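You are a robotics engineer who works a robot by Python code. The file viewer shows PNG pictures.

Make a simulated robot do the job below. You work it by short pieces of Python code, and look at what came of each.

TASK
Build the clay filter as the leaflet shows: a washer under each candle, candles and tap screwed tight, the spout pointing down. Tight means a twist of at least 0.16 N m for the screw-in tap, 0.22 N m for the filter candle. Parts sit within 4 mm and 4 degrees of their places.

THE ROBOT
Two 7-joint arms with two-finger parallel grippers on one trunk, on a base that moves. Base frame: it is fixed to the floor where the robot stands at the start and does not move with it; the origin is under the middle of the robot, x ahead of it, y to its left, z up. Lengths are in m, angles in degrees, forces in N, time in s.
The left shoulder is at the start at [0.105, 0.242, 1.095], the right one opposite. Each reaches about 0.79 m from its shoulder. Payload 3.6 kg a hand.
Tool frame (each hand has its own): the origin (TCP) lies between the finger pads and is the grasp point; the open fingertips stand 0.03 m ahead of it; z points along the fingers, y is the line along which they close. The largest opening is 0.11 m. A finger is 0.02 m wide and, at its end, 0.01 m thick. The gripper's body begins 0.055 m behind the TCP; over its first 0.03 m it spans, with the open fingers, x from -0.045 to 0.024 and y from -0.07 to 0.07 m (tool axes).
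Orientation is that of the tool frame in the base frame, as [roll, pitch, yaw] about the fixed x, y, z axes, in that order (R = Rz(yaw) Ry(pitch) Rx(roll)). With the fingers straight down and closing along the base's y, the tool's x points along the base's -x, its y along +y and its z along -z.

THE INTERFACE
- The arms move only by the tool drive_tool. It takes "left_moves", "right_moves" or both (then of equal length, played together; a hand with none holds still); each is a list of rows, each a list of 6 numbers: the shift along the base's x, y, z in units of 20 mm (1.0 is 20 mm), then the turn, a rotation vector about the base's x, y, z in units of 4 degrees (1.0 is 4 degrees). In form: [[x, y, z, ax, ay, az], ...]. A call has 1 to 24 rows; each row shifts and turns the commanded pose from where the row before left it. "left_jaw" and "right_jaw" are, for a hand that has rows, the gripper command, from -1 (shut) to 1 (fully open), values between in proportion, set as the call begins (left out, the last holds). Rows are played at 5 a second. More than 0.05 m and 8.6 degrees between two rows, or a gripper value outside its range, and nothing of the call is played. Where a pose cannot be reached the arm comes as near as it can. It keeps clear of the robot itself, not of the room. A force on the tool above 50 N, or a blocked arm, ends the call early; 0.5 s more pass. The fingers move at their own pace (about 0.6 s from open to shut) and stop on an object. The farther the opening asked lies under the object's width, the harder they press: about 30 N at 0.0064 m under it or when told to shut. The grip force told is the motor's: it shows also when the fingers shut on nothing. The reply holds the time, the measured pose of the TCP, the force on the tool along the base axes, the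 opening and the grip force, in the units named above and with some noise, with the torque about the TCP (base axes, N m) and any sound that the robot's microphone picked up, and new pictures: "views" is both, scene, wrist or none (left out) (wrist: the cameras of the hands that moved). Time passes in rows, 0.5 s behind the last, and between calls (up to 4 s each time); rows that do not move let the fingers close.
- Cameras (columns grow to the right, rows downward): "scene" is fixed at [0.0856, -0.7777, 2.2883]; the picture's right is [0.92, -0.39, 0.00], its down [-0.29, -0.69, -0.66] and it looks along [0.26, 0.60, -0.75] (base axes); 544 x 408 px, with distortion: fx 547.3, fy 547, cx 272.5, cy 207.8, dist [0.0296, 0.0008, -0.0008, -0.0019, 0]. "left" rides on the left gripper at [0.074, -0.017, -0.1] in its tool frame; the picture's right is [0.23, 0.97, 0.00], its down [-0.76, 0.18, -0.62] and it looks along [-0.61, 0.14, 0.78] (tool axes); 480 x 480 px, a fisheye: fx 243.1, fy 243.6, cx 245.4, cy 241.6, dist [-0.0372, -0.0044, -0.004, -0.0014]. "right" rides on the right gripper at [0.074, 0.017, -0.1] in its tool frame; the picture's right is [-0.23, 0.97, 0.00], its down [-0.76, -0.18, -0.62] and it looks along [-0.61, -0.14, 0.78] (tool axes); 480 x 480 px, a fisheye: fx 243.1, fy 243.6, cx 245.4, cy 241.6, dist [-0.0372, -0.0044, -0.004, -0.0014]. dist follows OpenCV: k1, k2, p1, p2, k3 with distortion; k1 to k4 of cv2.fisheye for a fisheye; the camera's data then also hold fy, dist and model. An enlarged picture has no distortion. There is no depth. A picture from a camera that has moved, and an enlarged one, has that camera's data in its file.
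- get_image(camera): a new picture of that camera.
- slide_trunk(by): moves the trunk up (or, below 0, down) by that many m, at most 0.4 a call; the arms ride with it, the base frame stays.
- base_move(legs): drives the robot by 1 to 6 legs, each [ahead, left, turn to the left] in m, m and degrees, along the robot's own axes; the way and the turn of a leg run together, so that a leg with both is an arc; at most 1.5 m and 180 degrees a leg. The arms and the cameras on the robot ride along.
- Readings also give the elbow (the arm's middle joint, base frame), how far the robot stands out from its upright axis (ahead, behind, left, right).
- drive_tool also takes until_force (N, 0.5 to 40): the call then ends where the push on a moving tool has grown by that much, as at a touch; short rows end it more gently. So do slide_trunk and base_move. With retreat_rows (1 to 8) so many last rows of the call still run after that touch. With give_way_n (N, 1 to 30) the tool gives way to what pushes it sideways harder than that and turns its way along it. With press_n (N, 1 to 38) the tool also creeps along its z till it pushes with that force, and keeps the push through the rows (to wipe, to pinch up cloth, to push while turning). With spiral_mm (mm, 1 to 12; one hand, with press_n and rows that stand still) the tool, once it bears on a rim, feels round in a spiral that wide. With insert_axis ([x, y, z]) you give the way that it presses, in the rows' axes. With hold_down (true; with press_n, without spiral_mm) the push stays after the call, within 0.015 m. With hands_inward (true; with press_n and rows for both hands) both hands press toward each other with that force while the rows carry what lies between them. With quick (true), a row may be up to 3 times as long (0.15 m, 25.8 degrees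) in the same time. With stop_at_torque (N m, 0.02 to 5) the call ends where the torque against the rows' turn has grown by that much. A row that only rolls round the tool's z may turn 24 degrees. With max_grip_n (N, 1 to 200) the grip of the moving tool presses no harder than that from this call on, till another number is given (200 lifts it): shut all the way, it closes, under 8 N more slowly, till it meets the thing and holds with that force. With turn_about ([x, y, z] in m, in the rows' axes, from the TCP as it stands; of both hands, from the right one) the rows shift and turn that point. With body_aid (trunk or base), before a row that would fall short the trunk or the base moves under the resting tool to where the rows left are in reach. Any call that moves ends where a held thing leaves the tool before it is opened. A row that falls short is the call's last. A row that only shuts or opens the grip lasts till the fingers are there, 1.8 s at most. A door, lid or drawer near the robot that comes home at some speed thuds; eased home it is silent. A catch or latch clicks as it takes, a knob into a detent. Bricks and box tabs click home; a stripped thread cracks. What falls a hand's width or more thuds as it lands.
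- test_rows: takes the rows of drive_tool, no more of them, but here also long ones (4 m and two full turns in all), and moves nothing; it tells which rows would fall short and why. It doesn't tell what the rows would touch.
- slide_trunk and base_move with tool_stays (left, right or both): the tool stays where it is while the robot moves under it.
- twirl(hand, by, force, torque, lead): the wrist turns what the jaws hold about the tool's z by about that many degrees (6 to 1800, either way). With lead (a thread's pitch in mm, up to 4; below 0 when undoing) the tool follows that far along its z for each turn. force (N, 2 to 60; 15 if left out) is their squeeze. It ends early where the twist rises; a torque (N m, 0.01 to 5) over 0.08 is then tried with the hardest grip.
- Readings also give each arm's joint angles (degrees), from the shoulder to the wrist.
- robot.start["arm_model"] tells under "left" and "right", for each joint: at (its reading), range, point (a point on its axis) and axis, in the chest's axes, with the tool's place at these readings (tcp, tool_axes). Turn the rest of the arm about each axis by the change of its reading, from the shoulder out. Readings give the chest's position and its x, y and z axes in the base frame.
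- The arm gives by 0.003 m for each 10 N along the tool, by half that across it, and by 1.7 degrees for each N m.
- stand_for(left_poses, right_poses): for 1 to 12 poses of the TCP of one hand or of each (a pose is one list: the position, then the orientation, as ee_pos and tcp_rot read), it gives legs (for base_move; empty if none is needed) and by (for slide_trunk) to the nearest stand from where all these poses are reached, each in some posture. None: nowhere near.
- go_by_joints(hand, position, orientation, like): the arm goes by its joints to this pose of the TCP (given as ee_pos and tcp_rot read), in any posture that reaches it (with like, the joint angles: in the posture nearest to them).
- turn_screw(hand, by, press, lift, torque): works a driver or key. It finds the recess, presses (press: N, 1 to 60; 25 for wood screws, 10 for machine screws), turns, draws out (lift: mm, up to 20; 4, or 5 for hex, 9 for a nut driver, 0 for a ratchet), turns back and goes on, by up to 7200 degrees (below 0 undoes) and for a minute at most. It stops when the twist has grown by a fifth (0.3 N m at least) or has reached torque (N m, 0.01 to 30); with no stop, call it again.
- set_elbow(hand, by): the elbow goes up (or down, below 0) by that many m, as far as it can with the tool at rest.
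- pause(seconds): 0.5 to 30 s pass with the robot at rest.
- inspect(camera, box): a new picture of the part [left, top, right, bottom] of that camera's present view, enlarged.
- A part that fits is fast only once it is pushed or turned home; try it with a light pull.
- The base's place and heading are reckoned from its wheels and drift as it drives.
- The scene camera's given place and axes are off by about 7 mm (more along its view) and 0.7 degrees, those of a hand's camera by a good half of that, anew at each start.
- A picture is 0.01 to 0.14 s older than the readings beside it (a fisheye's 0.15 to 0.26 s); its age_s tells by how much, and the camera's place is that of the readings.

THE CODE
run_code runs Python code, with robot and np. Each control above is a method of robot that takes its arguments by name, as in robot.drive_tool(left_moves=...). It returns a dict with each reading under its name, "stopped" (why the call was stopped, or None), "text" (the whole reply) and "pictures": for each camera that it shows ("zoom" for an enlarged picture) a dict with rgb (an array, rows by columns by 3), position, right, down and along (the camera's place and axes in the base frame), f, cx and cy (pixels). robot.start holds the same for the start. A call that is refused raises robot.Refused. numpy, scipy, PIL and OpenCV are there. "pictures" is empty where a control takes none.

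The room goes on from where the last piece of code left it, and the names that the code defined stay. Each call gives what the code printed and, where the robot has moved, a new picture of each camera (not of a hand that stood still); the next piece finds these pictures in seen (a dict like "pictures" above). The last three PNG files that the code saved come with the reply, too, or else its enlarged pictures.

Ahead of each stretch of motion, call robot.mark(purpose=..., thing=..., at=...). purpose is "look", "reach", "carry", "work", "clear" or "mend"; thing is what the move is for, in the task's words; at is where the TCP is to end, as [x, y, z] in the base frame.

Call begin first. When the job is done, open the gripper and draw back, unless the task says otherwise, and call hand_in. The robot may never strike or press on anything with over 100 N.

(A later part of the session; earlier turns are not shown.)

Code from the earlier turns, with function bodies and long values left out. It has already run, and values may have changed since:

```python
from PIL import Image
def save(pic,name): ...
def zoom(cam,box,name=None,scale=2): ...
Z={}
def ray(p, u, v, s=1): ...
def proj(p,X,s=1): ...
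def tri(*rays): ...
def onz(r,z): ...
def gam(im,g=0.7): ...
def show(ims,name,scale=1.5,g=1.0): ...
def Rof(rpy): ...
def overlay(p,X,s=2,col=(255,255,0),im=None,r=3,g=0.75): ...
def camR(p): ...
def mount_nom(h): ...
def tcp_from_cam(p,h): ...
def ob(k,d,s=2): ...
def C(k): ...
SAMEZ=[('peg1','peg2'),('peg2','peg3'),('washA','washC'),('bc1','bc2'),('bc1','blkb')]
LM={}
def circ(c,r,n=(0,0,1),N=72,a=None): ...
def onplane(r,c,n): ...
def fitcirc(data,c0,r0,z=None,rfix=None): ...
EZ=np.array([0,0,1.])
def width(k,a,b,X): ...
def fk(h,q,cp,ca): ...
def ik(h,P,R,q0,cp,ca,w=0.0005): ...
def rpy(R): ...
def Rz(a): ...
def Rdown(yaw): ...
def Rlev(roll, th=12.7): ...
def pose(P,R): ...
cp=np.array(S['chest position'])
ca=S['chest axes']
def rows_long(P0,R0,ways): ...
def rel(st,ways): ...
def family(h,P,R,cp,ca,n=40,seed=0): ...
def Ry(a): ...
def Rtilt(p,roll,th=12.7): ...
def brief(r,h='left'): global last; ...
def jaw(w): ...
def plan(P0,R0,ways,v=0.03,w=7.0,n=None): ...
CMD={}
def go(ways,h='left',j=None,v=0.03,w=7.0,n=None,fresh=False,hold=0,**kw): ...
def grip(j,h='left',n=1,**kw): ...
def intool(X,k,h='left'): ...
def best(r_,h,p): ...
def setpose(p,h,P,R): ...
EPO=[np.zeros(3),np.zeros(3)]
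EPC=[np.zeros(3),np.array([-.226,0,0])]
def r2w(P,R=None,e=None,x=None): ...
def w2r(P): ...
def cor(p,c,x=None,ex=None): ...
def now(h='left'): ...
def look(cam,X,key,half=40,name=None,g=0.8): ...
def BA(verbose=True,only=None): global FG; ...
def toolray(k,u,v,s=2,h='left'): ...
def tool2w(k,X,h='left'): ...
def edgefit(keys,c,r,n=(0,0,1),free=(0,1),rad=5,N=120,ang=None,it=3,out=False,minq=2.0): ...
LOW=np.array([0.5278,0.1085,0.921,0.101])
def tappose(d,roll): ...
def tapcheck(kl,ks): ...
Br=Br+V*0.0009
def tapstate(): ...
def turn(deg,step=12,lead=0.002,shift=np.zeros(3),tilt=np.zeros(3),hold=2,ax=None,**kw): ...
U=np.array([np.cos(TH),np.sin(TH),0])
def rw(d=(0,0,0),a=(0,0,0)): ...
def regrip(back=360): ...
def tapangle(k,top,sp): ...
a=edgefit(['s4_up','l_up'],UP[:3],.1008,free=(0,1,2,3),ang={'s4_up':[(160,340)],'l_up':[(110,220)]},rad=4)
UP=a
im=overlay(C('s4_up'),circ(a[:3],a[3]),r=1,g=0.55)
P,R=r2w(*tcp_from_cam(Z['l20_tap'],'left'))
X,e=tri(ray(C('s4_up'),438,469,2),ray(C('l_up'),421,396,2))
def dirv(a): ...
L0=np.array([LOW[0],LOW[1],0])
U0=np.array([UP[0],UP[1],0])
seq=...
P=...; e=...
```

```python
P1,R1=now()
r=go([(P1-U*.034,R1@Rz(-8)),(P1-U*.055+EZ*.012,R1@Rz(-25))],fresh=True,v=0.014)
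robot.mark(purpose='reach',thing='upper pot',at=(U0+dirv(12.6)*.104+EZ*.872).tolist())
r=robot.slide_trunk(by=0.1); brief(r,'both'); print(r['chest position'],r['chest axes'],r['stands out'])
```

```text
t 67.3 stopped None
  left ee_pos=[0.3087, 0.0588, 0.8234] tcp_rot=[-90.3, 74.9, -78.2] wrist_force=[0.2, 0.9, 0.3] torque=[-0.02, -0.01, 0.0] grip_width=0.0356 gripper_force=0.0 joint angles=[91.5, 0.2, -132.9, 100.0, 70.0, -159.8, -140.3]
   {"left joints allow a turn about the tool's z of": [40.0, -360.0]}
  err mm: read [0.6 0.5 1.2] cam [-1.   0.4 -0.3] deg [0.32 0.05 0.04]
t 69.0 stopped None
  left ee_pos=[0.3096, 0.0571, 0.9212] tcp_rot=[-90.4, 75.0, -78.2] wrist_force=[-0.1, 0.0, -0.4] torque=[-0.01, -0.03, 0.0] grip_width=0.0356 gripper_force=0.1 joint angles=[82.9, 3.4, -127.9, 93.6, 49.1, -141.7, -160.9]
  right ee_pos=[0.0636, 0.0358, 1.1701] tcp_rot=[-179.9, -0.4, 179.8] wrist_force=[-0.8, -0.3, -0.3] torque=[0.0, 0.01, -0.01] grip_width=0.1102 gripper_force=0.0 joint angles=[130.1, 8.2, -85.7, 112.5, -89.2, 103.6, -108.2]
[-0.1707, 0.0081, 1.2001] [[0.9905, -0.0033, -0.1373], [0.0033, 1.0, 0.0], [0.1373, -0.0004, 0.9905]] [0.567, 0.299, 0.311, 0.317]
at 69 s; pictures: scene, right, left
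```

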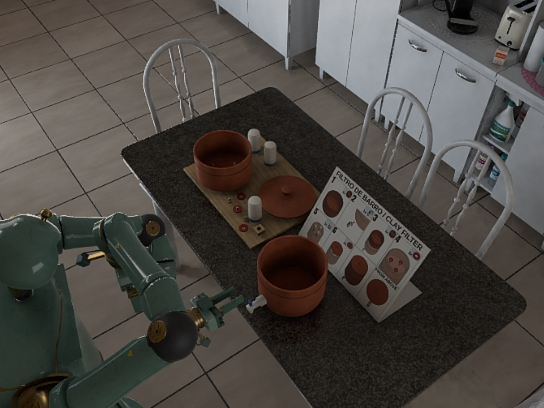

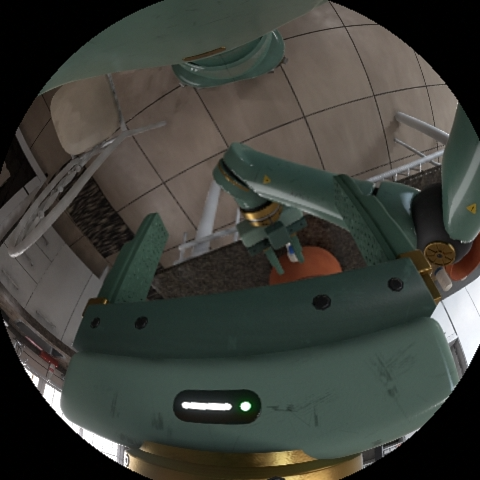

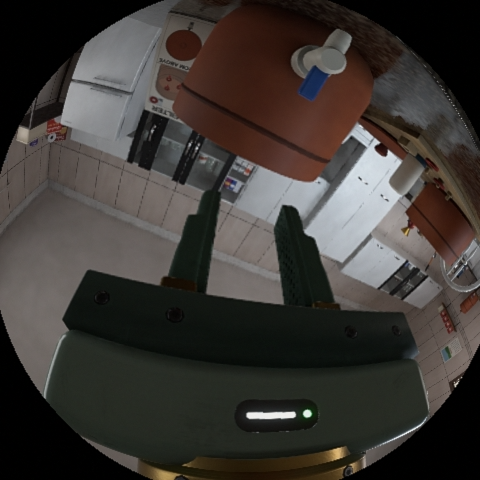

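```python
Z['r21_base']=zoom('right',[150,0,310,130]); Z['r21_base']['ep']=1; show(Z['r21_base']['rgb'],'a.png',2,g=0.7)
Z['r21_tab']=zoom('right',[330,90,480,240]); Z['r21_tab']['ep']=1; show(Z['r21_tab']['rgb'],'b.png',2,g=0.7)
look('scene',LM['boss'],'s21_tap',half=26,name='c.png')
look('scene',[.527,.109,.86],'s21_low',half=45)
pr=cor(dict(robot.start['pictures']['right'],position=Z['r4_boss']['position'],ep=1),'r')
for uv in ((237,217),(404,146),(265,238),(440,182)):
    print(uv,[(round(float((onz(ray(pr,*uv),z)-LM['boss'])@U+.052),3)) for z in (0.2,0.4,0.6)],onz(ray(pr,*uv),.3))
```

```text
(237, 217) [0.182, 0.07, -0.043] [ 0.5238 -0.106   0.3   ]
(404, 146) [0.133, 0.031, -0.071] [0.3105 0.6687 0.3   ]
(265, 238) [0.354, 0.207, 0.059] [ 0.6613 -0.0101  0.3   ]
(440, 182) [0.414, 0.254, 0.094] [0.5095 0.9378 0.3   ]
at 69 s; pictures: a.png, b.png, c.png
```

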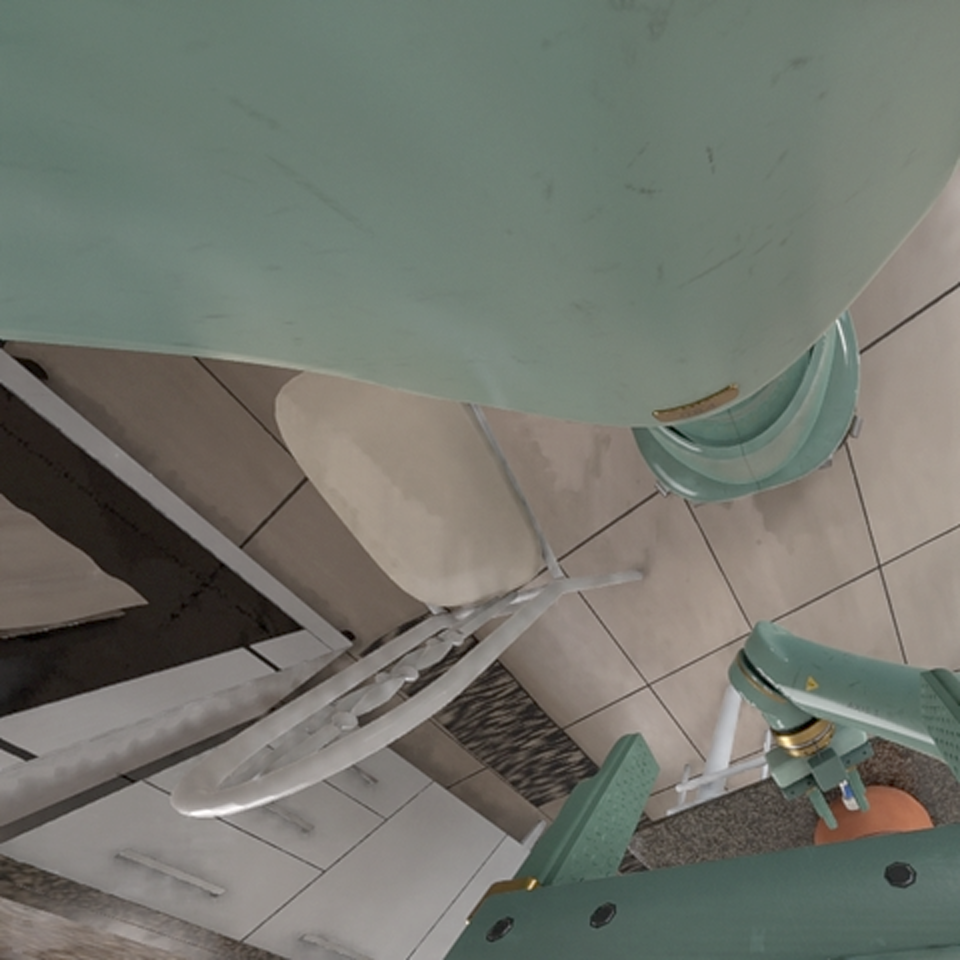

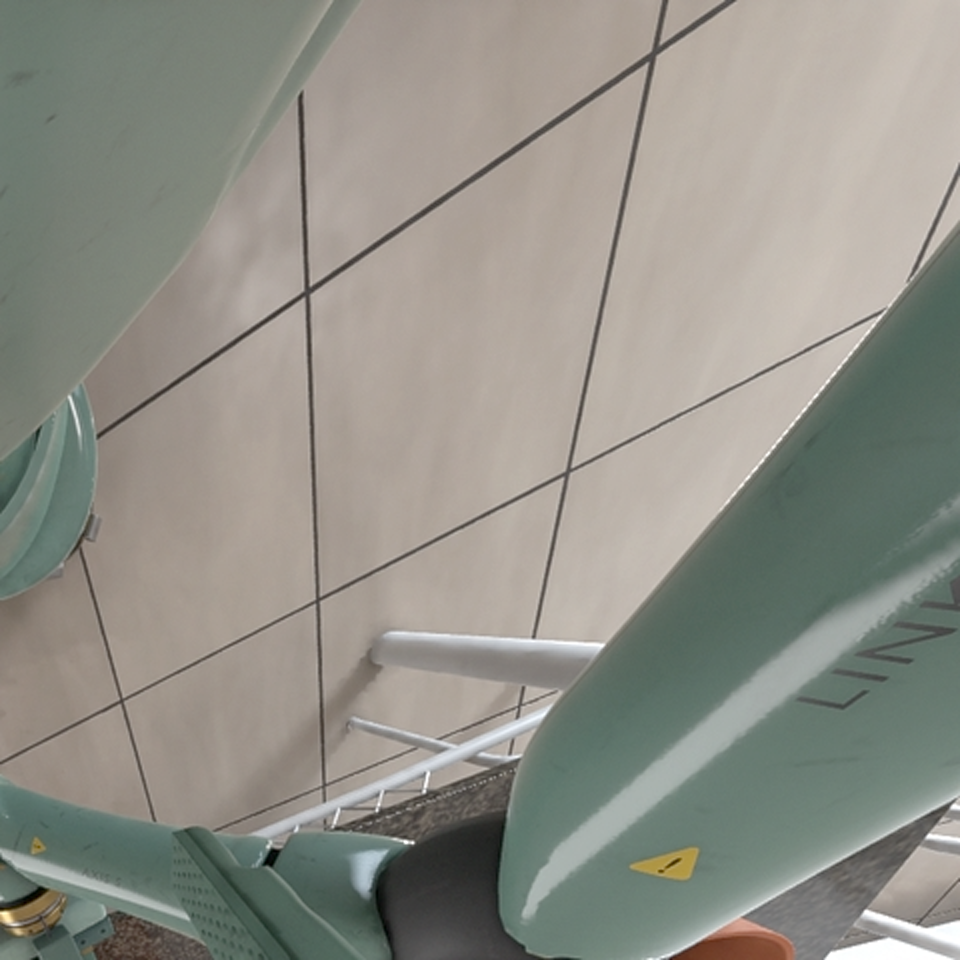

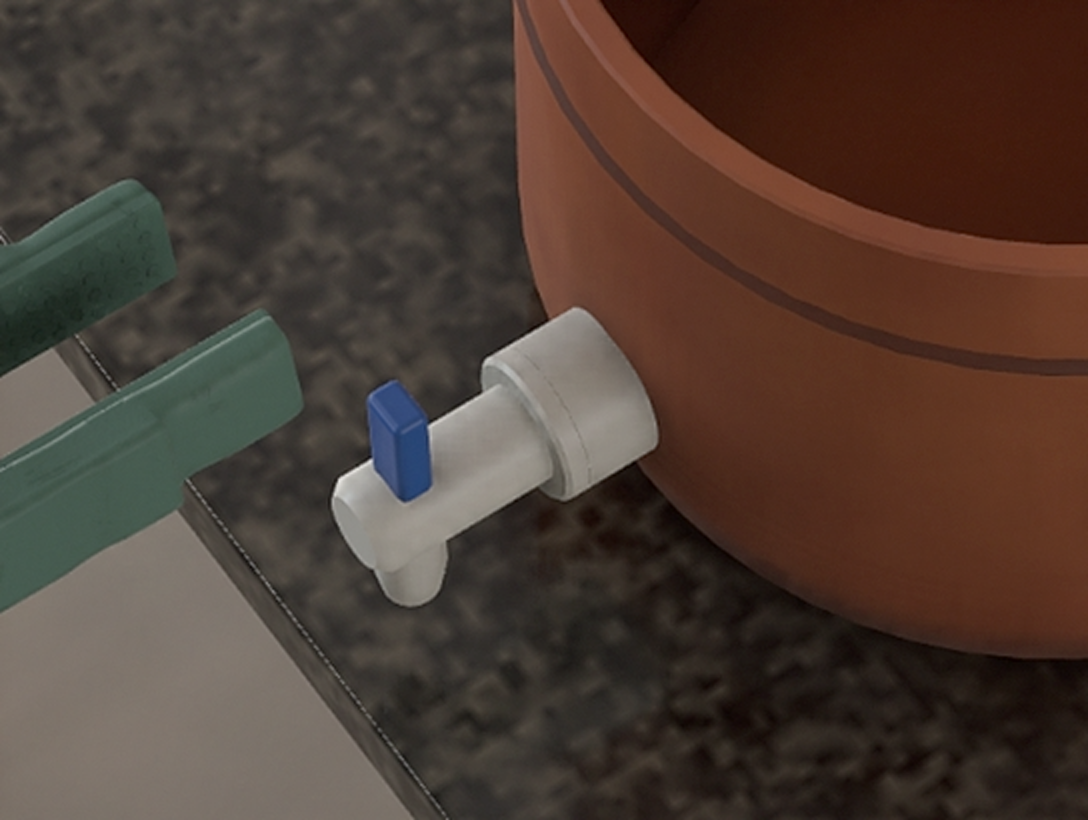

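```python
ST2=[.12,.21,-5]
cur=np.array(last['robot x, y, heading'])
def via(P,R):  # pose now, that lands on (P,R) at stand 2
    (p,r_),=rel(ST2,[(P,R)]); return Rz(cur[2])@p+[cur[0],cur[1],0],Rz(cur[2])@r_
cp=np.array(last['chest position']); ca=last['chest axes']
Pg=U0+dirv(12.6)*.104+EZ*.872; Rg=Rdown(-77.4)
Pv,Rv=via(Pg+EZ*.115,Rg); print(Pv)
qa=np.array(last['left_joint angles'])
qb,e=ik('left',Pv,Rv,np.array([115,70,-110,80,125,-105,-30.]),cp,ca); print(qb,e)
for s in np.linspace(0,1,11):
    P,R,pts=fk('left',qa+(qb-qa)*s,cp,ca); print(P,np.round(R[:,2],2),pts[3],round(np.linalg.norm((P+R[:,2]*.03)[:2]-LOW[:2]),3))
a=edgefit(['s21_low'],LOW[:3],.108,free=(0,1,3),ang=[(-20,160)],rad=3)
```

```text
[0.2124 0.544  0.987 ]
[ 112.996    81.2983 -111.1846   89.3766  123.5663 -100.9367  -33.6578] 1.8846291426337428e-06
[0.3098 0.0572 0.9212] [ 0.98  0.21 -0.  ] [0.147  0.2441 1.0996] 0.194
[0.3417 0.1404 0.9185] [ 0.9   0.42 -0.1 ] [0.1498 0.2861 1.1165] 0.165
[0.3571 0.2225 0.9206] [ 0.77  0.61 -0.2 ] [0.1462 0.3274 1.1343] 0.198
[0.3574 0.2989 0.9254] [ 0.6   0.74 -0.3 ] [0.1362 0.3673 1.1521] 0.262
[0.3456 0.3662 0.9315] [ 0.41  0.81 -0.42] [0.1198 0.4051 1.1688] 0.329
[0.3251 0.4221 0.9379] [ 0.22  0.81 -0.55] [0.0977 0.4402 1.1838] 0.391
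[0.3001 0.4656 0.9444] [ 0.06  0.73 -0.67] [0.0702 0.4718 1.196 ] 0.441
[0.2741 0.4974 0.9514] [-0.05  0.6  -0.8 ] [0.0383 0.4994 1.2049] 0.48
[0.2499 0.5192 0.96  ] [-0.1   0.42 -0.9 ] [0.0027 0.5226 1.21  ] 0.508
[0.2293 0.5337 0.9715] [-0.08  0.21 -0.97] [-0.0356  0.5407  1.2107] 0.526
[0.2124 0.544  0.987 ] [ 0. -0. -1.] [-0.0754  0.5536  1.2069] 0.538
fit [0.5272 0.1084 0.921  0.1082] n 59 med 0.02
at 69 s; pictures: none, as the robot has not moved
```

```python
r=robot.go_by_joints(hand='left',position=Pv.tolist(),orientation=rpy(Rv),like=qb.tolist()); brief(r)
LOW[:2]=[0.5273,0.1086]; L0=np.array([LOW[0],LOW[1],0])
P0,R0=now()
w=[(Pg,Rg),(Pg+EZ*.17,Rg),(L0+dirv(12.6)*.104+EZ*1.04,Rg),(L0+dirv(12.6)*.104+EZ*1.0,Rg),(L0+dirv(12.6)*.104+EZ*1.1,Rg),(LM['washC']+EZ*.25,Rdown(200)),(LM['washC']+EZ*.026,Rdown(200)),(LM['washC']+EZ*.3,Rdown(200)),(LM['c3']+EZ*.1,Rdown(220)),(LM['c3'],Rdown(220)),(LM['c3']+EZ*.1,Rdown(220)),(L0+dirv(12.6)*.053+EZ*1.16,Rdown(250)),(L0+dirv(252.6)*.053+EZ*1.16,Rdown(250)),(L0+dirv(252.6)*.053+EZ*.96,Rdown(250))]
for ST2 in ([.12,.21,-5],[.11,.22,-10]):
    print(robot.test_rows(left_moves=rows_long(P0,R0,[via(*x) for x in w]))['text'])
PR,RR=now('right')
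wr=[(PR+[.09,-.2,0],RR),(PR+[.06,-.40,-.02],RR)]
print(robot.test_rows(right_moves=rows_long(PR,RR,wr))['text'])
```

```text
t 71.8 stopped None
  left ee_pos=[0.2132, 0.5438, 0.9881] tcp_rot=[-180.0, 0.0, 107.6] wrist_force=[-0.6, 0.3, 0.0] torque=[-0.02, -0.02, 0.0] grip_width=0.0356 gripper_force=0.0 joint angles=[106.0, 81.3, -103.6, 89.1, 123.1, -102.1, -32.9]
left hand would fall short: row 13 (row 13: the arm would meet the other arm; short by 0.013 m and 0.0 degrees; another posture of the arm reaches the last pose; with body_aid the robot looks for a place from which the rows are in reach)
every row is in reach
right hand would fall short: row 2 (row 2: joint 1, 7 at its end (1 is at the shoulder); short by 0.031 m and 0.0 degrees; another posture of the arm reaches the last pose; with body_aid the robot looks for a place from which the rows are in reach)
at 72 s; pictures: scene, left
```

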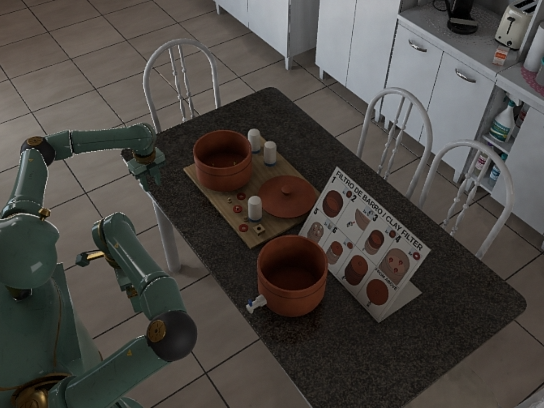

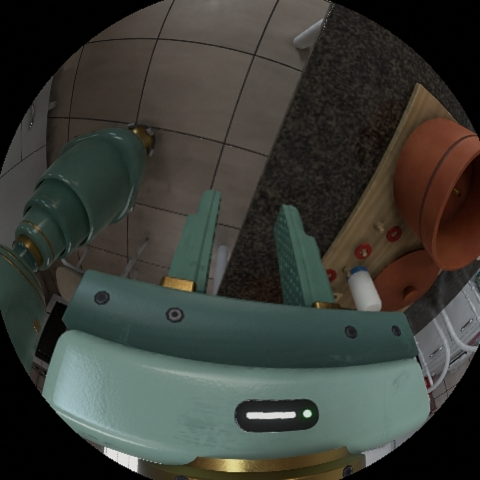

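```python
ST2=[.12,.21,-5]
d=Rz(2.6)@np.array([ST2[0]-cur[0],ST2[1]-cur[1],0])
r=robot.base_move(legs=[[float(d[0]),float(d[1]),-4.8]]); brief(r,'both'); print(r['robot x, y, heading'],r['chest position'])
EPO.append(EPO[1].copy()); EPC.append(np.array([.12,.21,0])); ep=2
look('left',U0+EZ*.82,'l22_up',half=75,name='a.png',g=.6)
look('left',(LM['c2']+LM['c3'])/2,'l22_c',half=80,name='b.png',g=.7)
look('right',LM['peg1'],'r22_w',half=45,name='c.png')
PR,RR=now('right')
for wr in ([(PR+Rz(-5)@[.10,-.2,-.03],Rz(-30)@RR),(PR+Rz(-5)@[.05,-.40,-.08],Rz(-65)@RR)],[(PR+Rz(-5)@[.10,-.2,-.05],Rz(-30)@RR),(PR+Rz(-5)@[.05,-.36,-.14],Rz(-60)@RR)]):
    print(robot.test_rows(right_moves=rows_long(PR,RR,wr))['text'])
```

```text
t 76.5 stopped None
  left ee_pos=[0.6089, 0.7089, 0.9867] tcp_rot=[-179.9, -0.2, 102.4] wrist_force=[-0.7, -0.4, 0.0] torque=[-0.03, 0.01, 0.0] grip_width=0.0356 gripper_force=0.0 joint angles=[106.0, 81.3, -103.6, 89.2, 123.0, -102.2, -32.9]
  right ee_pos=[0.4134, 0.2167, 1.172] tcp_rot=[-179.9, -0.3, 174.7] wrist_force=[0.7, 0.0, 0.1] torque=[0.0, 0.0, -0.04] grip_width=0.1102 gripper_force=0.0 joint angles=[129.8, 8.2, -85.9, 112.7, -89.4, 103.3, -108.0]
[0.1314, 0.2166, -5.4] [0.1774, 0.2108, 1.202]
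every row is in reach
every row is in reach
at 76 s; pictures: scene, right, left, a.png, b.png, c.png
```

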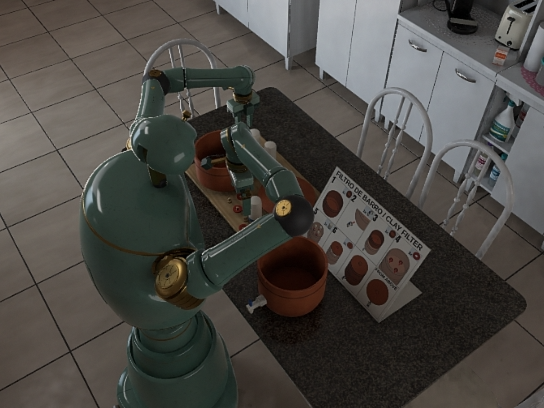

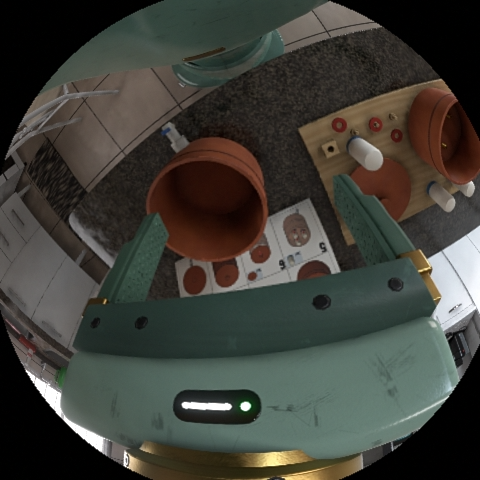

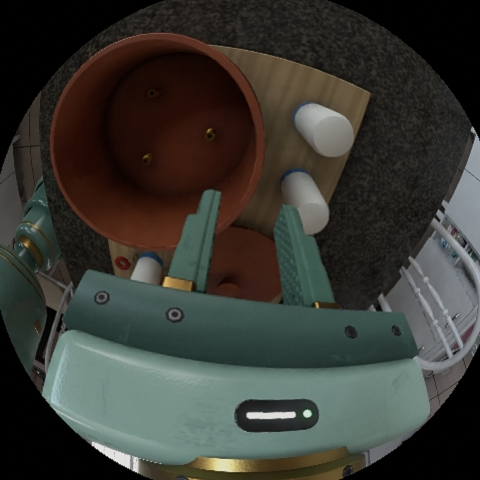

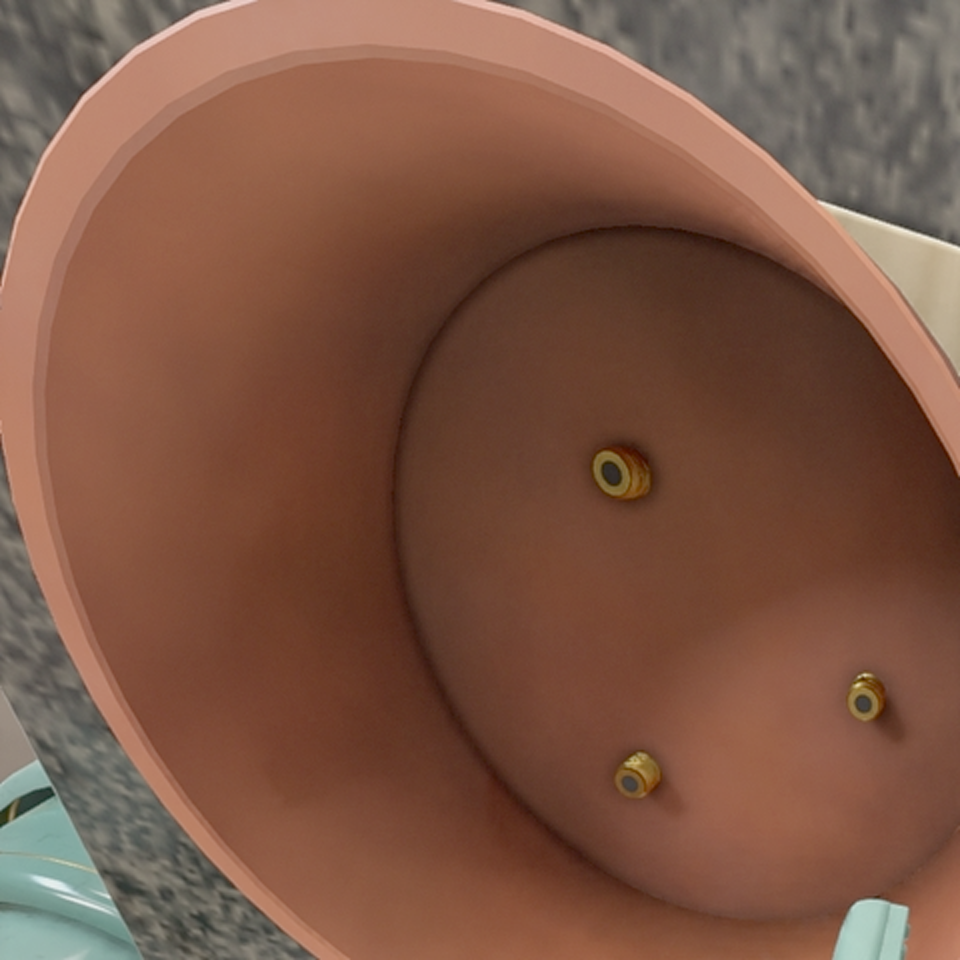

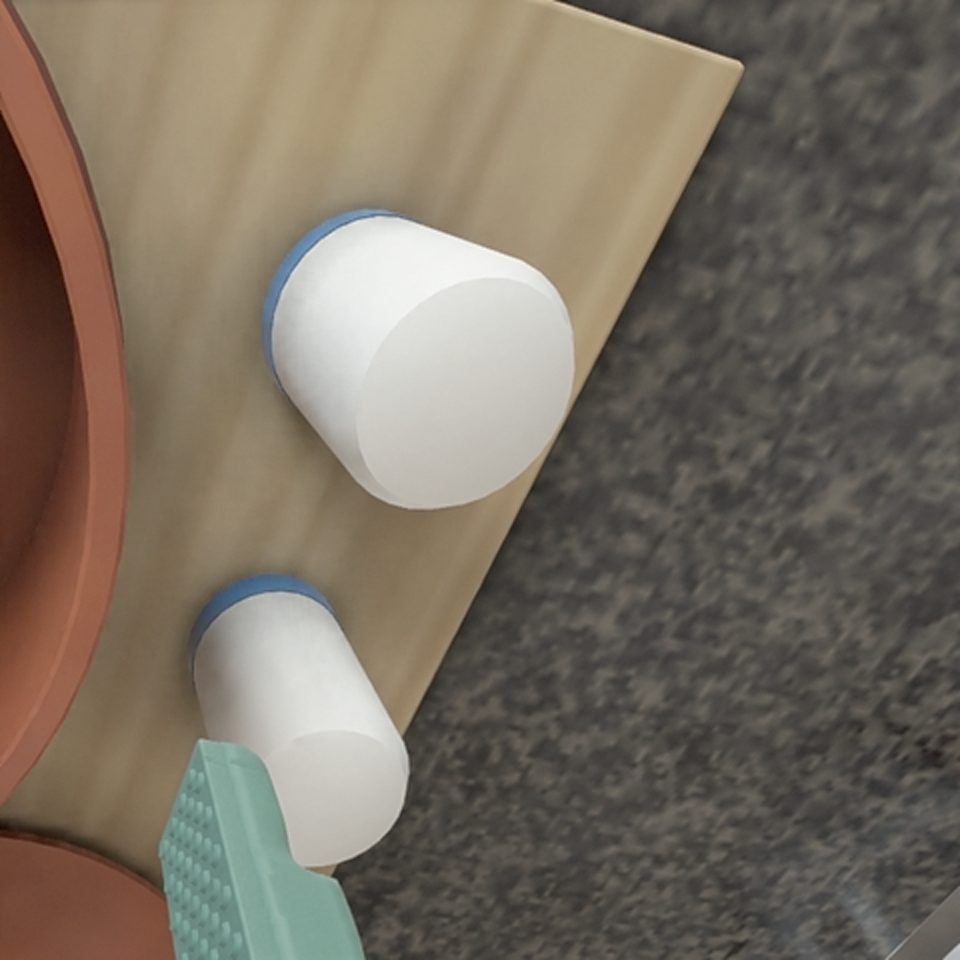

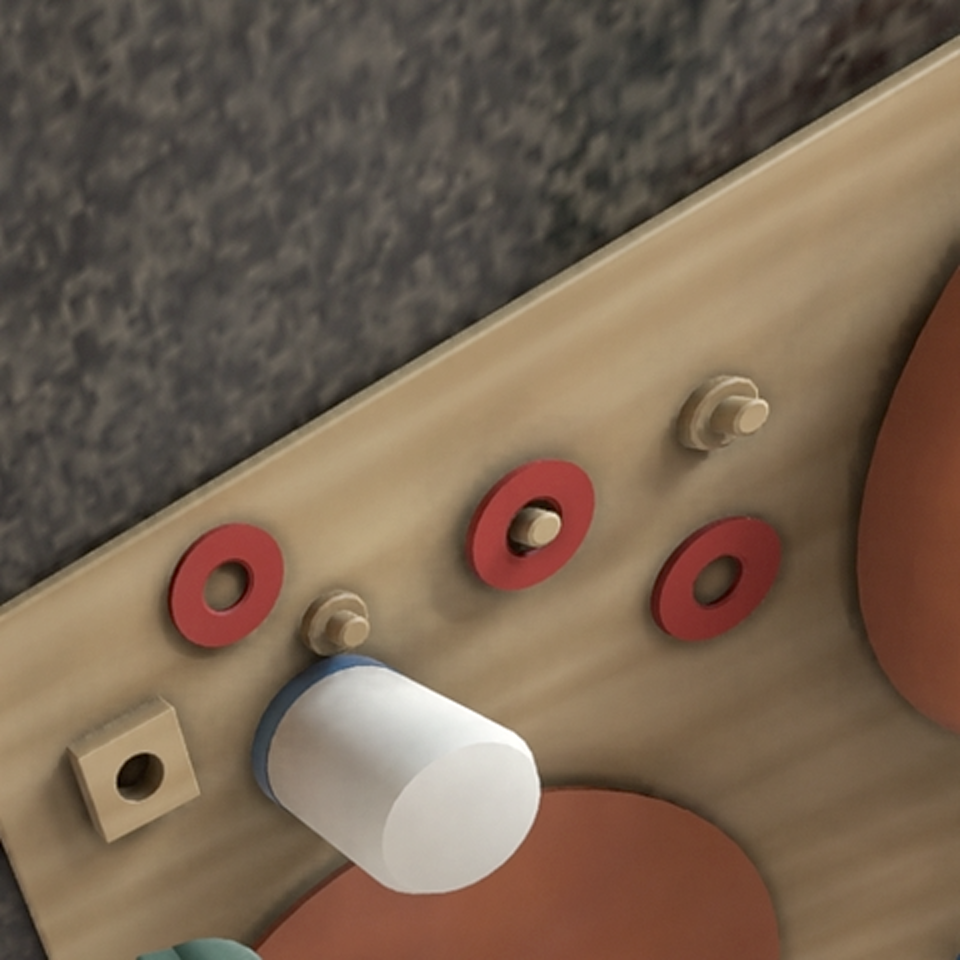

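```python
look('right',[.527,.109,.921],'r22_low',half=75)
look('left',LM['washC'],'l22_w',half=40,name='a.png')
ob('l22_up',{'st2':(611,473),'st1':(863,704),'st3':(630,783)})
for n,uv,ang in (('c3',(466,394),[(-130,10)]),('c2',(335,797),[(-80,140)])):
    X=onz(ray(C('l22_c'),*uv,2),LM['c1'][2]); a=edgefit(['l22_c'],X,.021,free=(0,1,3),ang=[(0,360)] if n=='c3' else ang,rad=3,minq=0.5); print(proj(C('l22_c'),a[:3],2))
    ob('l22_c',{n:tuple(proj(C('l22_c'),a[:3],2)[0])})
ob('r22_w',{'washC':(229,586),'peg1':(354,631),'peg2':(543,528),'peg3':(753,417),'washA':(720,580),'c1':(461,817),'blk':(77,755),'blkb':(67,743)})
SAMEZ+=[('c1','c2'),('c2','c3'),('st1','st2')]
BA()
```

```text
fit [0.6677 0.7743 0.8669 0.0209] n 105 med 0.09
[[463.4389 399.4388]]
fit [0.6973 0.6838 0.8669 0.0207] n 54 med 0.1
[[323.357  801.3317]]
s [-0.1341  2.3531  7.217 ] [ 0.5778 -0.052  -0.5076]
l [-1.5301 -3.3056  0.4215] [-0.1223 -0.407   0.3711]
r [0.7292 0.4459 1.0298] [ 0.0235 -0.0955 -0.0342]
finger [0.0009 0.0295 0.0099] rms 0.5823368676783194 0.2889147121671893 epochs [array([-1.02,  3.05,  0.05]), array([-3.01, -0.24,  0.7 ])]
bc1 [0.4668 0.3163 0.7727] [0.5 0.3 0.7]
bc2 [0.3634 0.7825 0.7727] [0.8 1.2 0.7]
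blk [0.5081 0.3543 0.7889] [0.4 0.3 0.7]
blkb [0.5081 0.3544 0.7734] [0.4 0.3 0.7]
boss [0.4075 0.0811 0.8107] [0.6 0.4 0.5]
c1 [0.5304 0.4385 0.8664] [0.5 0.4 0.8]
c2 [0.6901 0.6866 0.8663] [0.8 0.8 0.8]
c3 [0.6596 0.7771 0.8663] [0.8 0.8 0.9]
knob [0.6745 0.4837 0.821 ] [0.9 0.8 1.2]
peg1 [0.4949 0.4391 0.7928] [0.4 0.4 0.7]
peg2 [0.4831 0.4924 0.7928] [0.4 0.5 0.7]
peg3 [0.4711 0.5463 0.7929] [0.5 0.5 0.7]
spout [0.4927 0.3671 0.8224] [0.4 0.3 0.7]
st1 [0.5541 0.7072 0.8076] [0.7 0.8 1. ]
st2 [0.4683 0.734  0.8076] [0.7 0.8 0.9]
tap [0.5199 0.3731 0.8341] [0.4 0.3 0.7]
washA [0.5191 0.5534 0.7784] [0.5 0.6 0.8]
washC [0.4733 0.4067 0.7784] [0.4 0.4 0.8]
at 76 s; pictures: a.png
```

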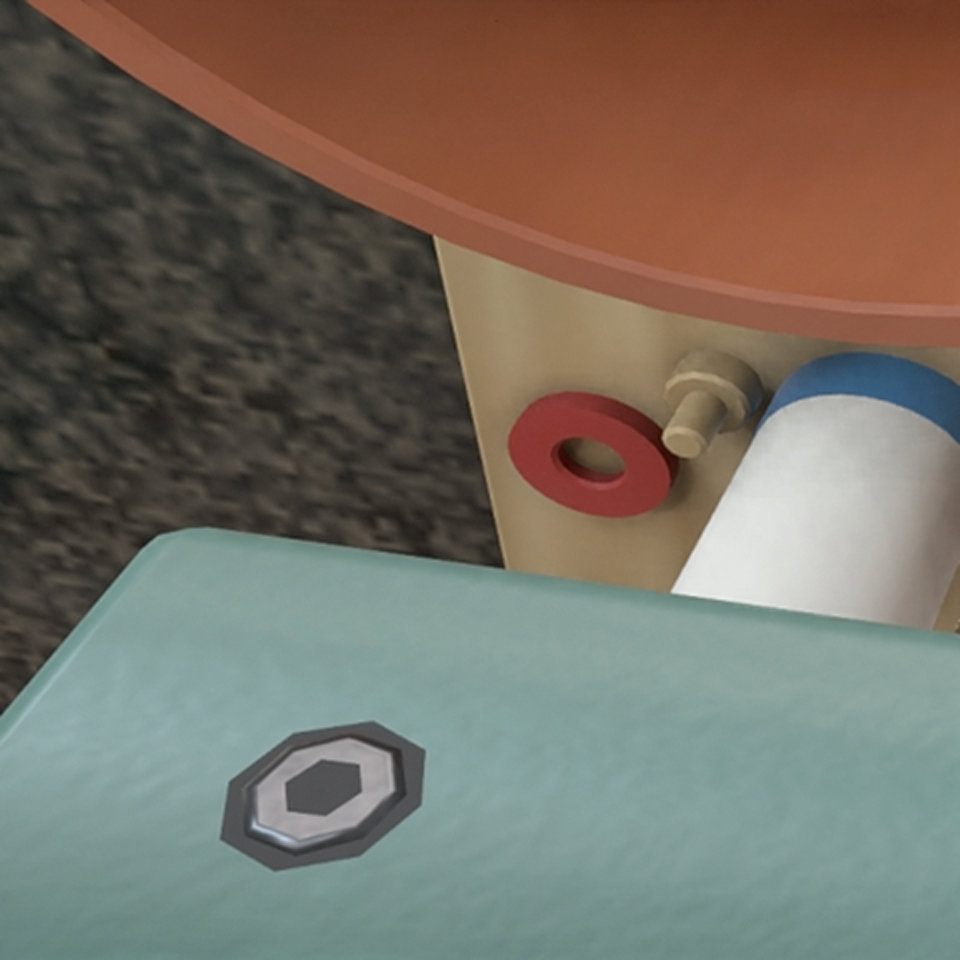

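```python
ob('l22_w',{'washC':(589,460),'peg1':(683,444)}); BA(only=['st1','st2'])
look('left',U0+EZ*.9,'l22_up2',half=115)
a=edgefit(['s4_up','l22_up2','l22_c'],[.5025,.695,.902],.108,free=(0,1,2,3),ang={'s4_up':[(0,160)],'l22_up2':[(0,360)],'l22_c':[(0,60)]},rad=6,it=4); UP=a
b=edgefit(['s21_low','r22_low'],LOW[:3],.108,free=(0,1,2,3),ang={'s21_low':[(-20,160)],'r22_low':[(-110,50)]},rad=6,it=4)
LM['st3']=onz(ray(C('l22_up'),630,783,2),LM['st1'][2])
cen=(LM['st1']+LM['st2']+LM['st3'])/3; print(cen)
for n in('st1','st2','st3'):
    d=LM[n]-cen; print(np.linalg.norm(d),np.degrees(np.arctan2(d[1],d[0])))
edgefit(['l22_up','s4_up'],[a[0],a[1],.793],.1,free=(0,1,2,3),ang={'l22_up':[(60,270)],'s4_up':[(30,120)]},rad=6,minq=.3)
im=overlay(C('l22_up2'),circ(a[:3],a[3]),r=1); Image.fromarray(im).save('a.png')
im=overlay(C('r22_low'),circ(b[:3],b[3]),r=1); Image.fromarray(im).save('b.png')
```

```text
s [0.047  1.9955 7.4484] [ 0.5677 -0.0554 -0.5326]
l [-1.4348 -3.3301  0.3743] [-0.1439 -0.4397  0.3496]
r [0.7147 0.3062 0.984 ] [-0.0408 -0.0869 -0.044 ]
finger [0.0009 0.0295 0.0099] rms 0.5855603622982464 0.3116105496228999 epochs [array([-0.87,  2.79,  0.07]), array([-3.79,  0.13,  0.63])]
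st1 [0.5538 0.7068 0.8079] [0.7 0.7 0.9]
st2 [0.4681 0.7336 0.8078] [0.7 0.7 0.9]
fit [0.5032 0.6966 0.9012 0.1066] n 178 med 0.25
fit [0.5272 0.1085 0.921  0.1079] n 108 med 0.17
[0.5033 0.6957 0.8079]
0.051675789783614395 12.374888594583727
0.0517914325303112 132.94207949577574
0.05128956028354801 -107.22932110275119
fit [0.5039 0.6969 0.7906 0.0996] n 92 med 0.45
at 76 s; pictures: a.png, b.png
```

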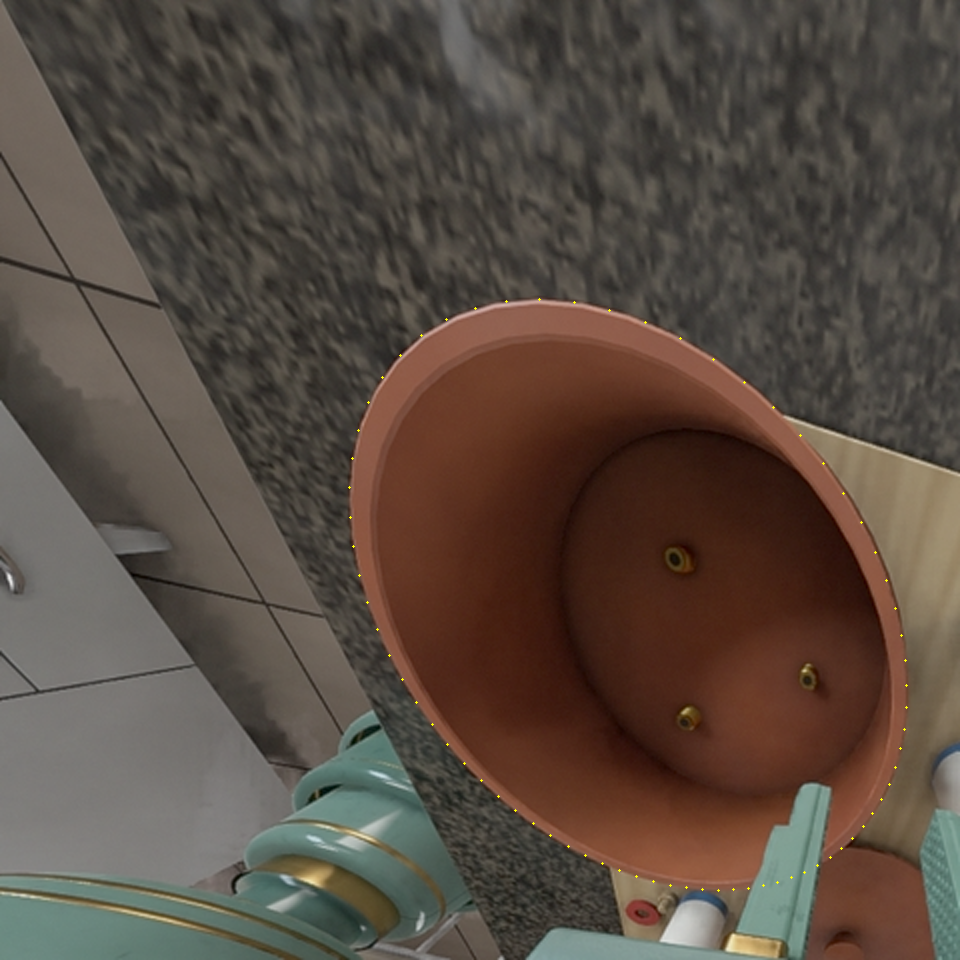

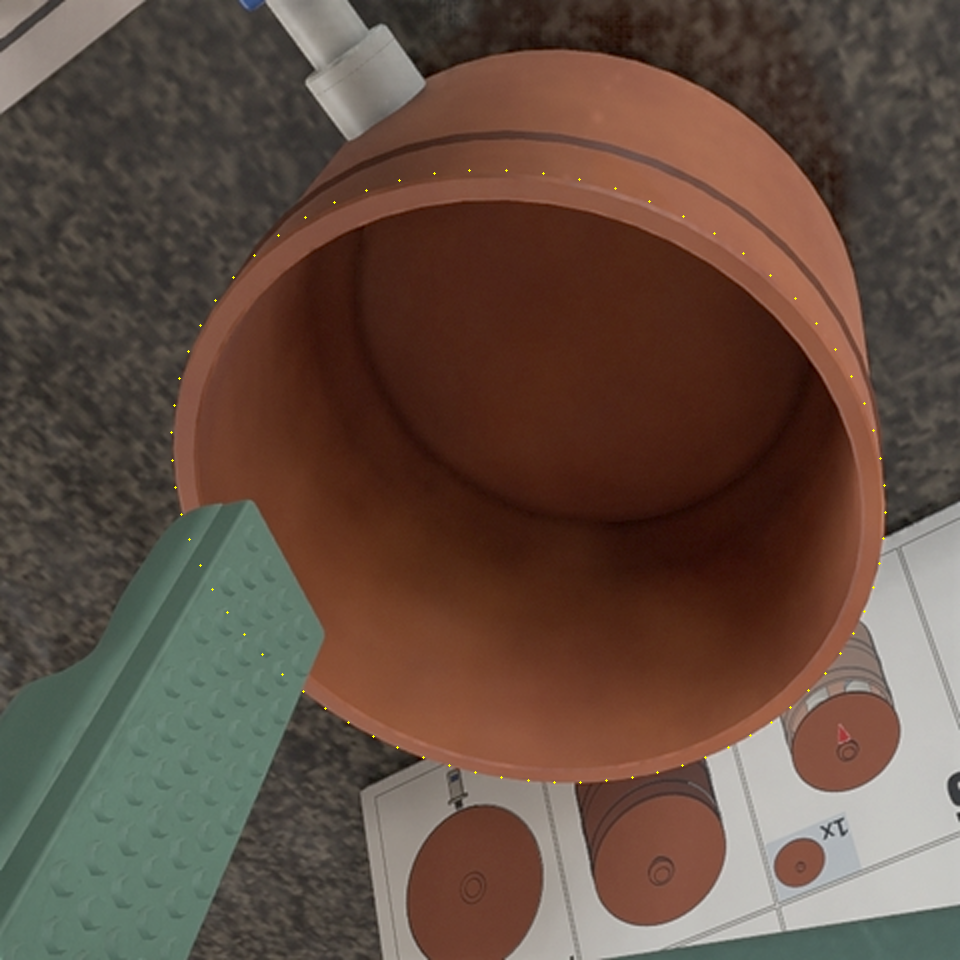

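```python
U0=np.array([.5033,.696,0]); L0=np.array([.5272,.1085,0])
def W(P,R): return w2r(P),Rz(-np.degrees(EPO[ep][2]))@R
def gow(ways,**kw): return go([W(*x) for x in ways],**kw)
def noww(h='left'): return r2w(*now(h))
Pg=U0+dirv(12.6)*.1035+EZ*.865; Rg=Rdown(-77.4)
print(noww()[0],Pg)
robot.mark(purpose='reach',thing='upper pot',at=w2r(Pg).tolist())
wl=[W(Pg+EZ*.075,Rg),W(Pg,Rg)]
wr=[(PR+Rz(-5)@[.10,-.2,-.05],Rz(-30)@RR),(PR+Rz(-5)@[.05,-.38,-.13],Rz(-62)@RR)]
lr=plan(*now(),wl,n=15)+[rw()]*2; rr=plan(PR,RR,wr,n=15)+[rw()]*2
print(robot.test_rows(left_moves=lr,right_moves=rr)['text'])
r=robot.drive_tool(left_moves=lr,right_moves=rr); brief(r,'both'); CMD['left']=wl[-1]
print((noww()[0]-Pg)*1000)
look('left',Pg+EZ*.02,'l23_g',half=80,name='a.png')
look('scene',U0+EZ*.88,'s23_up',half=45,name='b.png')
```

```text
[0.5989 0.7147 0.9873] [0.6043 0.7186 0.865 ]
every row is in reach
t 80.0 stopped None
  left ee_pos=[0.6154, 0.7128, 0.866] tcp_rot=[-179.8, -0.1, 101.8] wrist_force=[0.6, 0.4, 0.0] torque=[0.01, -0.02, -0.02] grip_width=0.0356 gripper_force=0.0 joint angles=[89.0, 75.0, -106.3, 80.2, 113.8, -77.2, -45.9]
  right ee_pos=[0.4289, -0.1654, 1.0412] tcp_rot=[-179.7, 0.0, 112.6] wrist_force=[0.8, 0.1, 0.4] torque=[0.0, -0.01, -0.01] grip_width=0.1102 gripper_force=0.1 joint angles=[127.5, 84.4, -114.3, 133.5, -120.9, 112.5, -106.2]
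   {'left_mean force': [-0.17, 0.01, -0.05], 'right_mean force': [0.13, -0.53, -0.26], "left joints allow a turn about the tool's z of": [120.0, -220.0], "right joints allow a turn about the tool's z of": [280.0, -60.0]}
[0.418  0.4947 0.7953]
at 80 s; pictures: scene, right, left, a.png, b.png
```

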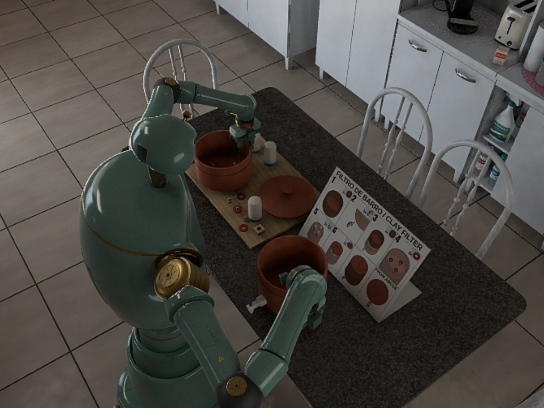

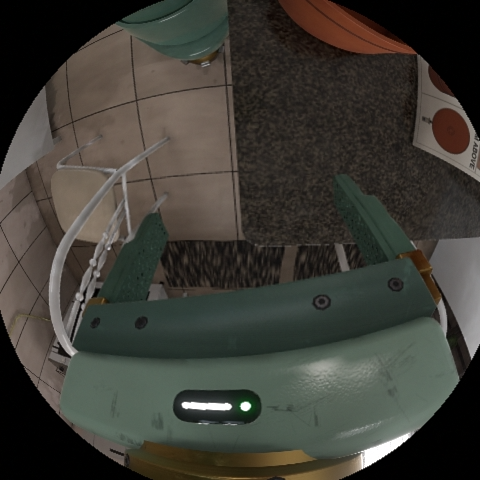

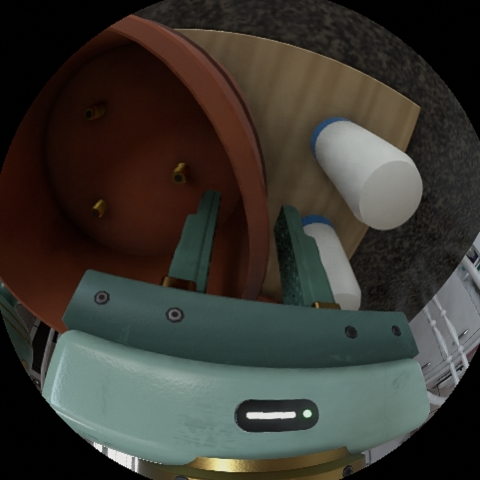

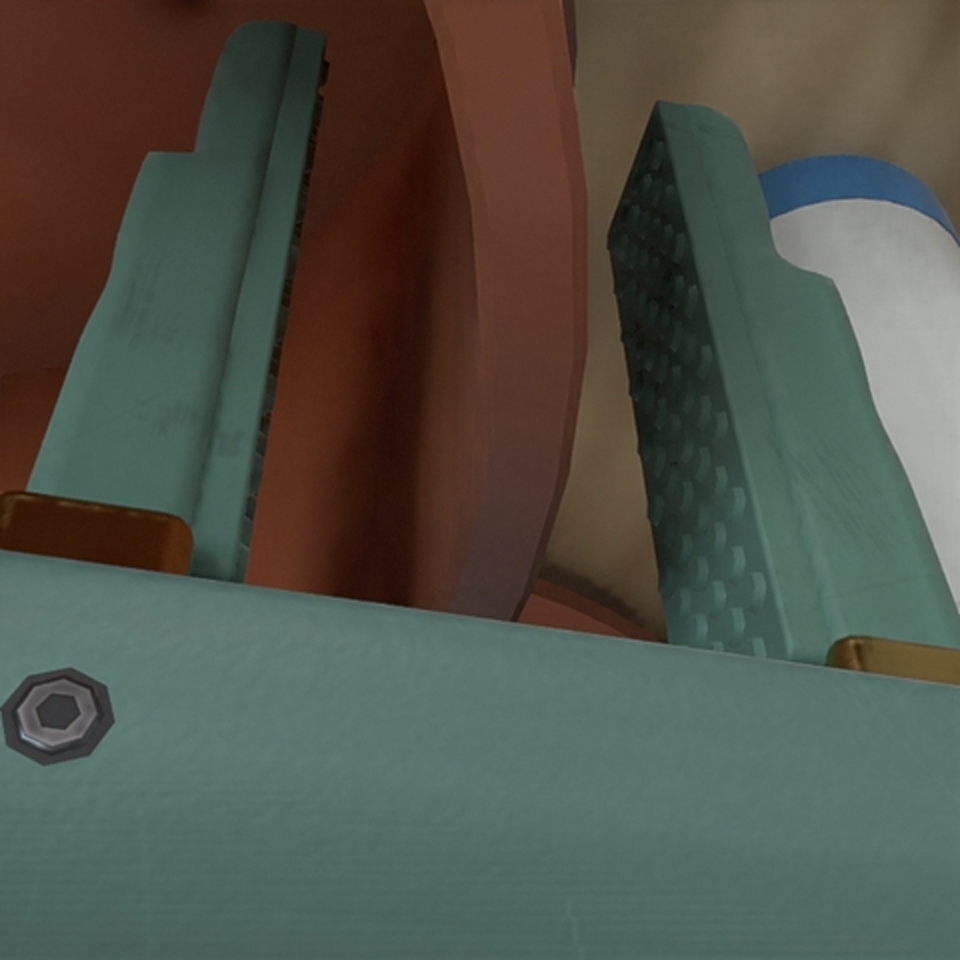

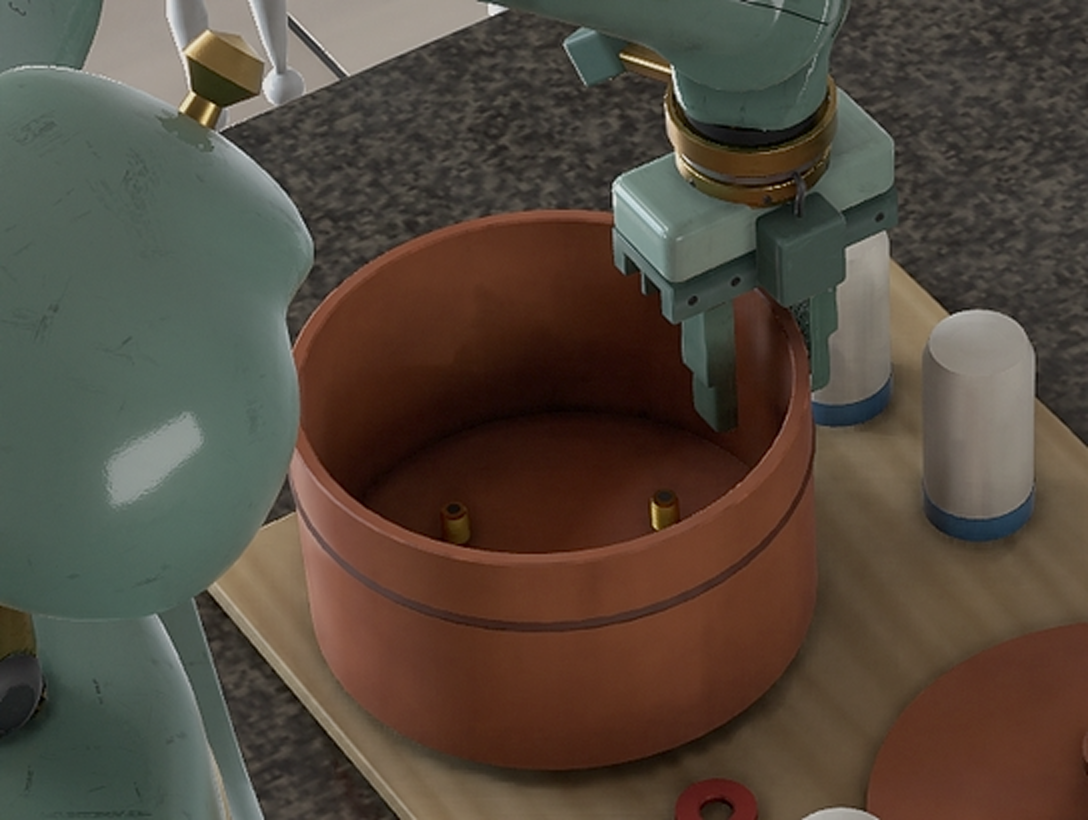

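```python
look('left',U0+EZ*.807,'l23_st',half=70,name='a.png',g=.6); look('left',LM['c3'],'l23_c',half=60)
r=grip(-1,n=2)
robot.mark(purpose='carry',thing='upper pot',at=w2r(L0+dirv(12.6)*.1035+EZ*1.003).tolist())
r=gow([(Pg+EZ*.035,Rg)],v=0.008,hold=3)
look('left',U0+EZ*.84,'l24_st',half=70,name='b.png',g=.6)
look('scene',U0+EZ*.88,'s24_up',half=45,name='c.png')
```

```text
t 80.7 stopped None
  left ee_pos=[0.6157, 0.7128, 0.8665] tcp_rot=[180.0, -0.1, 102.2] wrist_force=[-0.5, 0.2, 0.3] torque=[0.06, -0.11, 0.26] grip_width=0.0073 gripper_force=29.7 joint angles=[89.0, 75.0, -106.3, 80.3, 113.7, -77.1, -45.5]
   {'left_mean force': [-0.31, -0.29, 0.21], 'right_mean force': [0.02, -0.17, 0.16], "left joints allow a turn about the tool's z of": [120.0, -220.0]}
t 83.6 stopped None
  left ee_pos=[0.6142, 0.7128, 0.8996] tcp_rot=[179.8, 0.0, 101.6] wrist_force=[-1.3, 0.0, -20.6] torque=[0.39, -1.93, 0.0] grip_width=0.0164 gripper_force=29.8 joint angles=[92.5, 77.6, -103.8, 84.0, 115.0, -84.1, -42.1]
   {'left_mean force': [-0.2, 0.0, -20.82], 'right_mean force': [0.07, 0.0, 0.05], "left joints allow a turn about the tool's z of": [130.0, -210.0]}
  err mm: read [ 0.6 -0.3 -0.4] cam [ 0.8 -0.4  0.7] deg [-0.   -0.23 -0.17]
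at 84 s; pictures: scene, left, a.png, b.png, c.png
```

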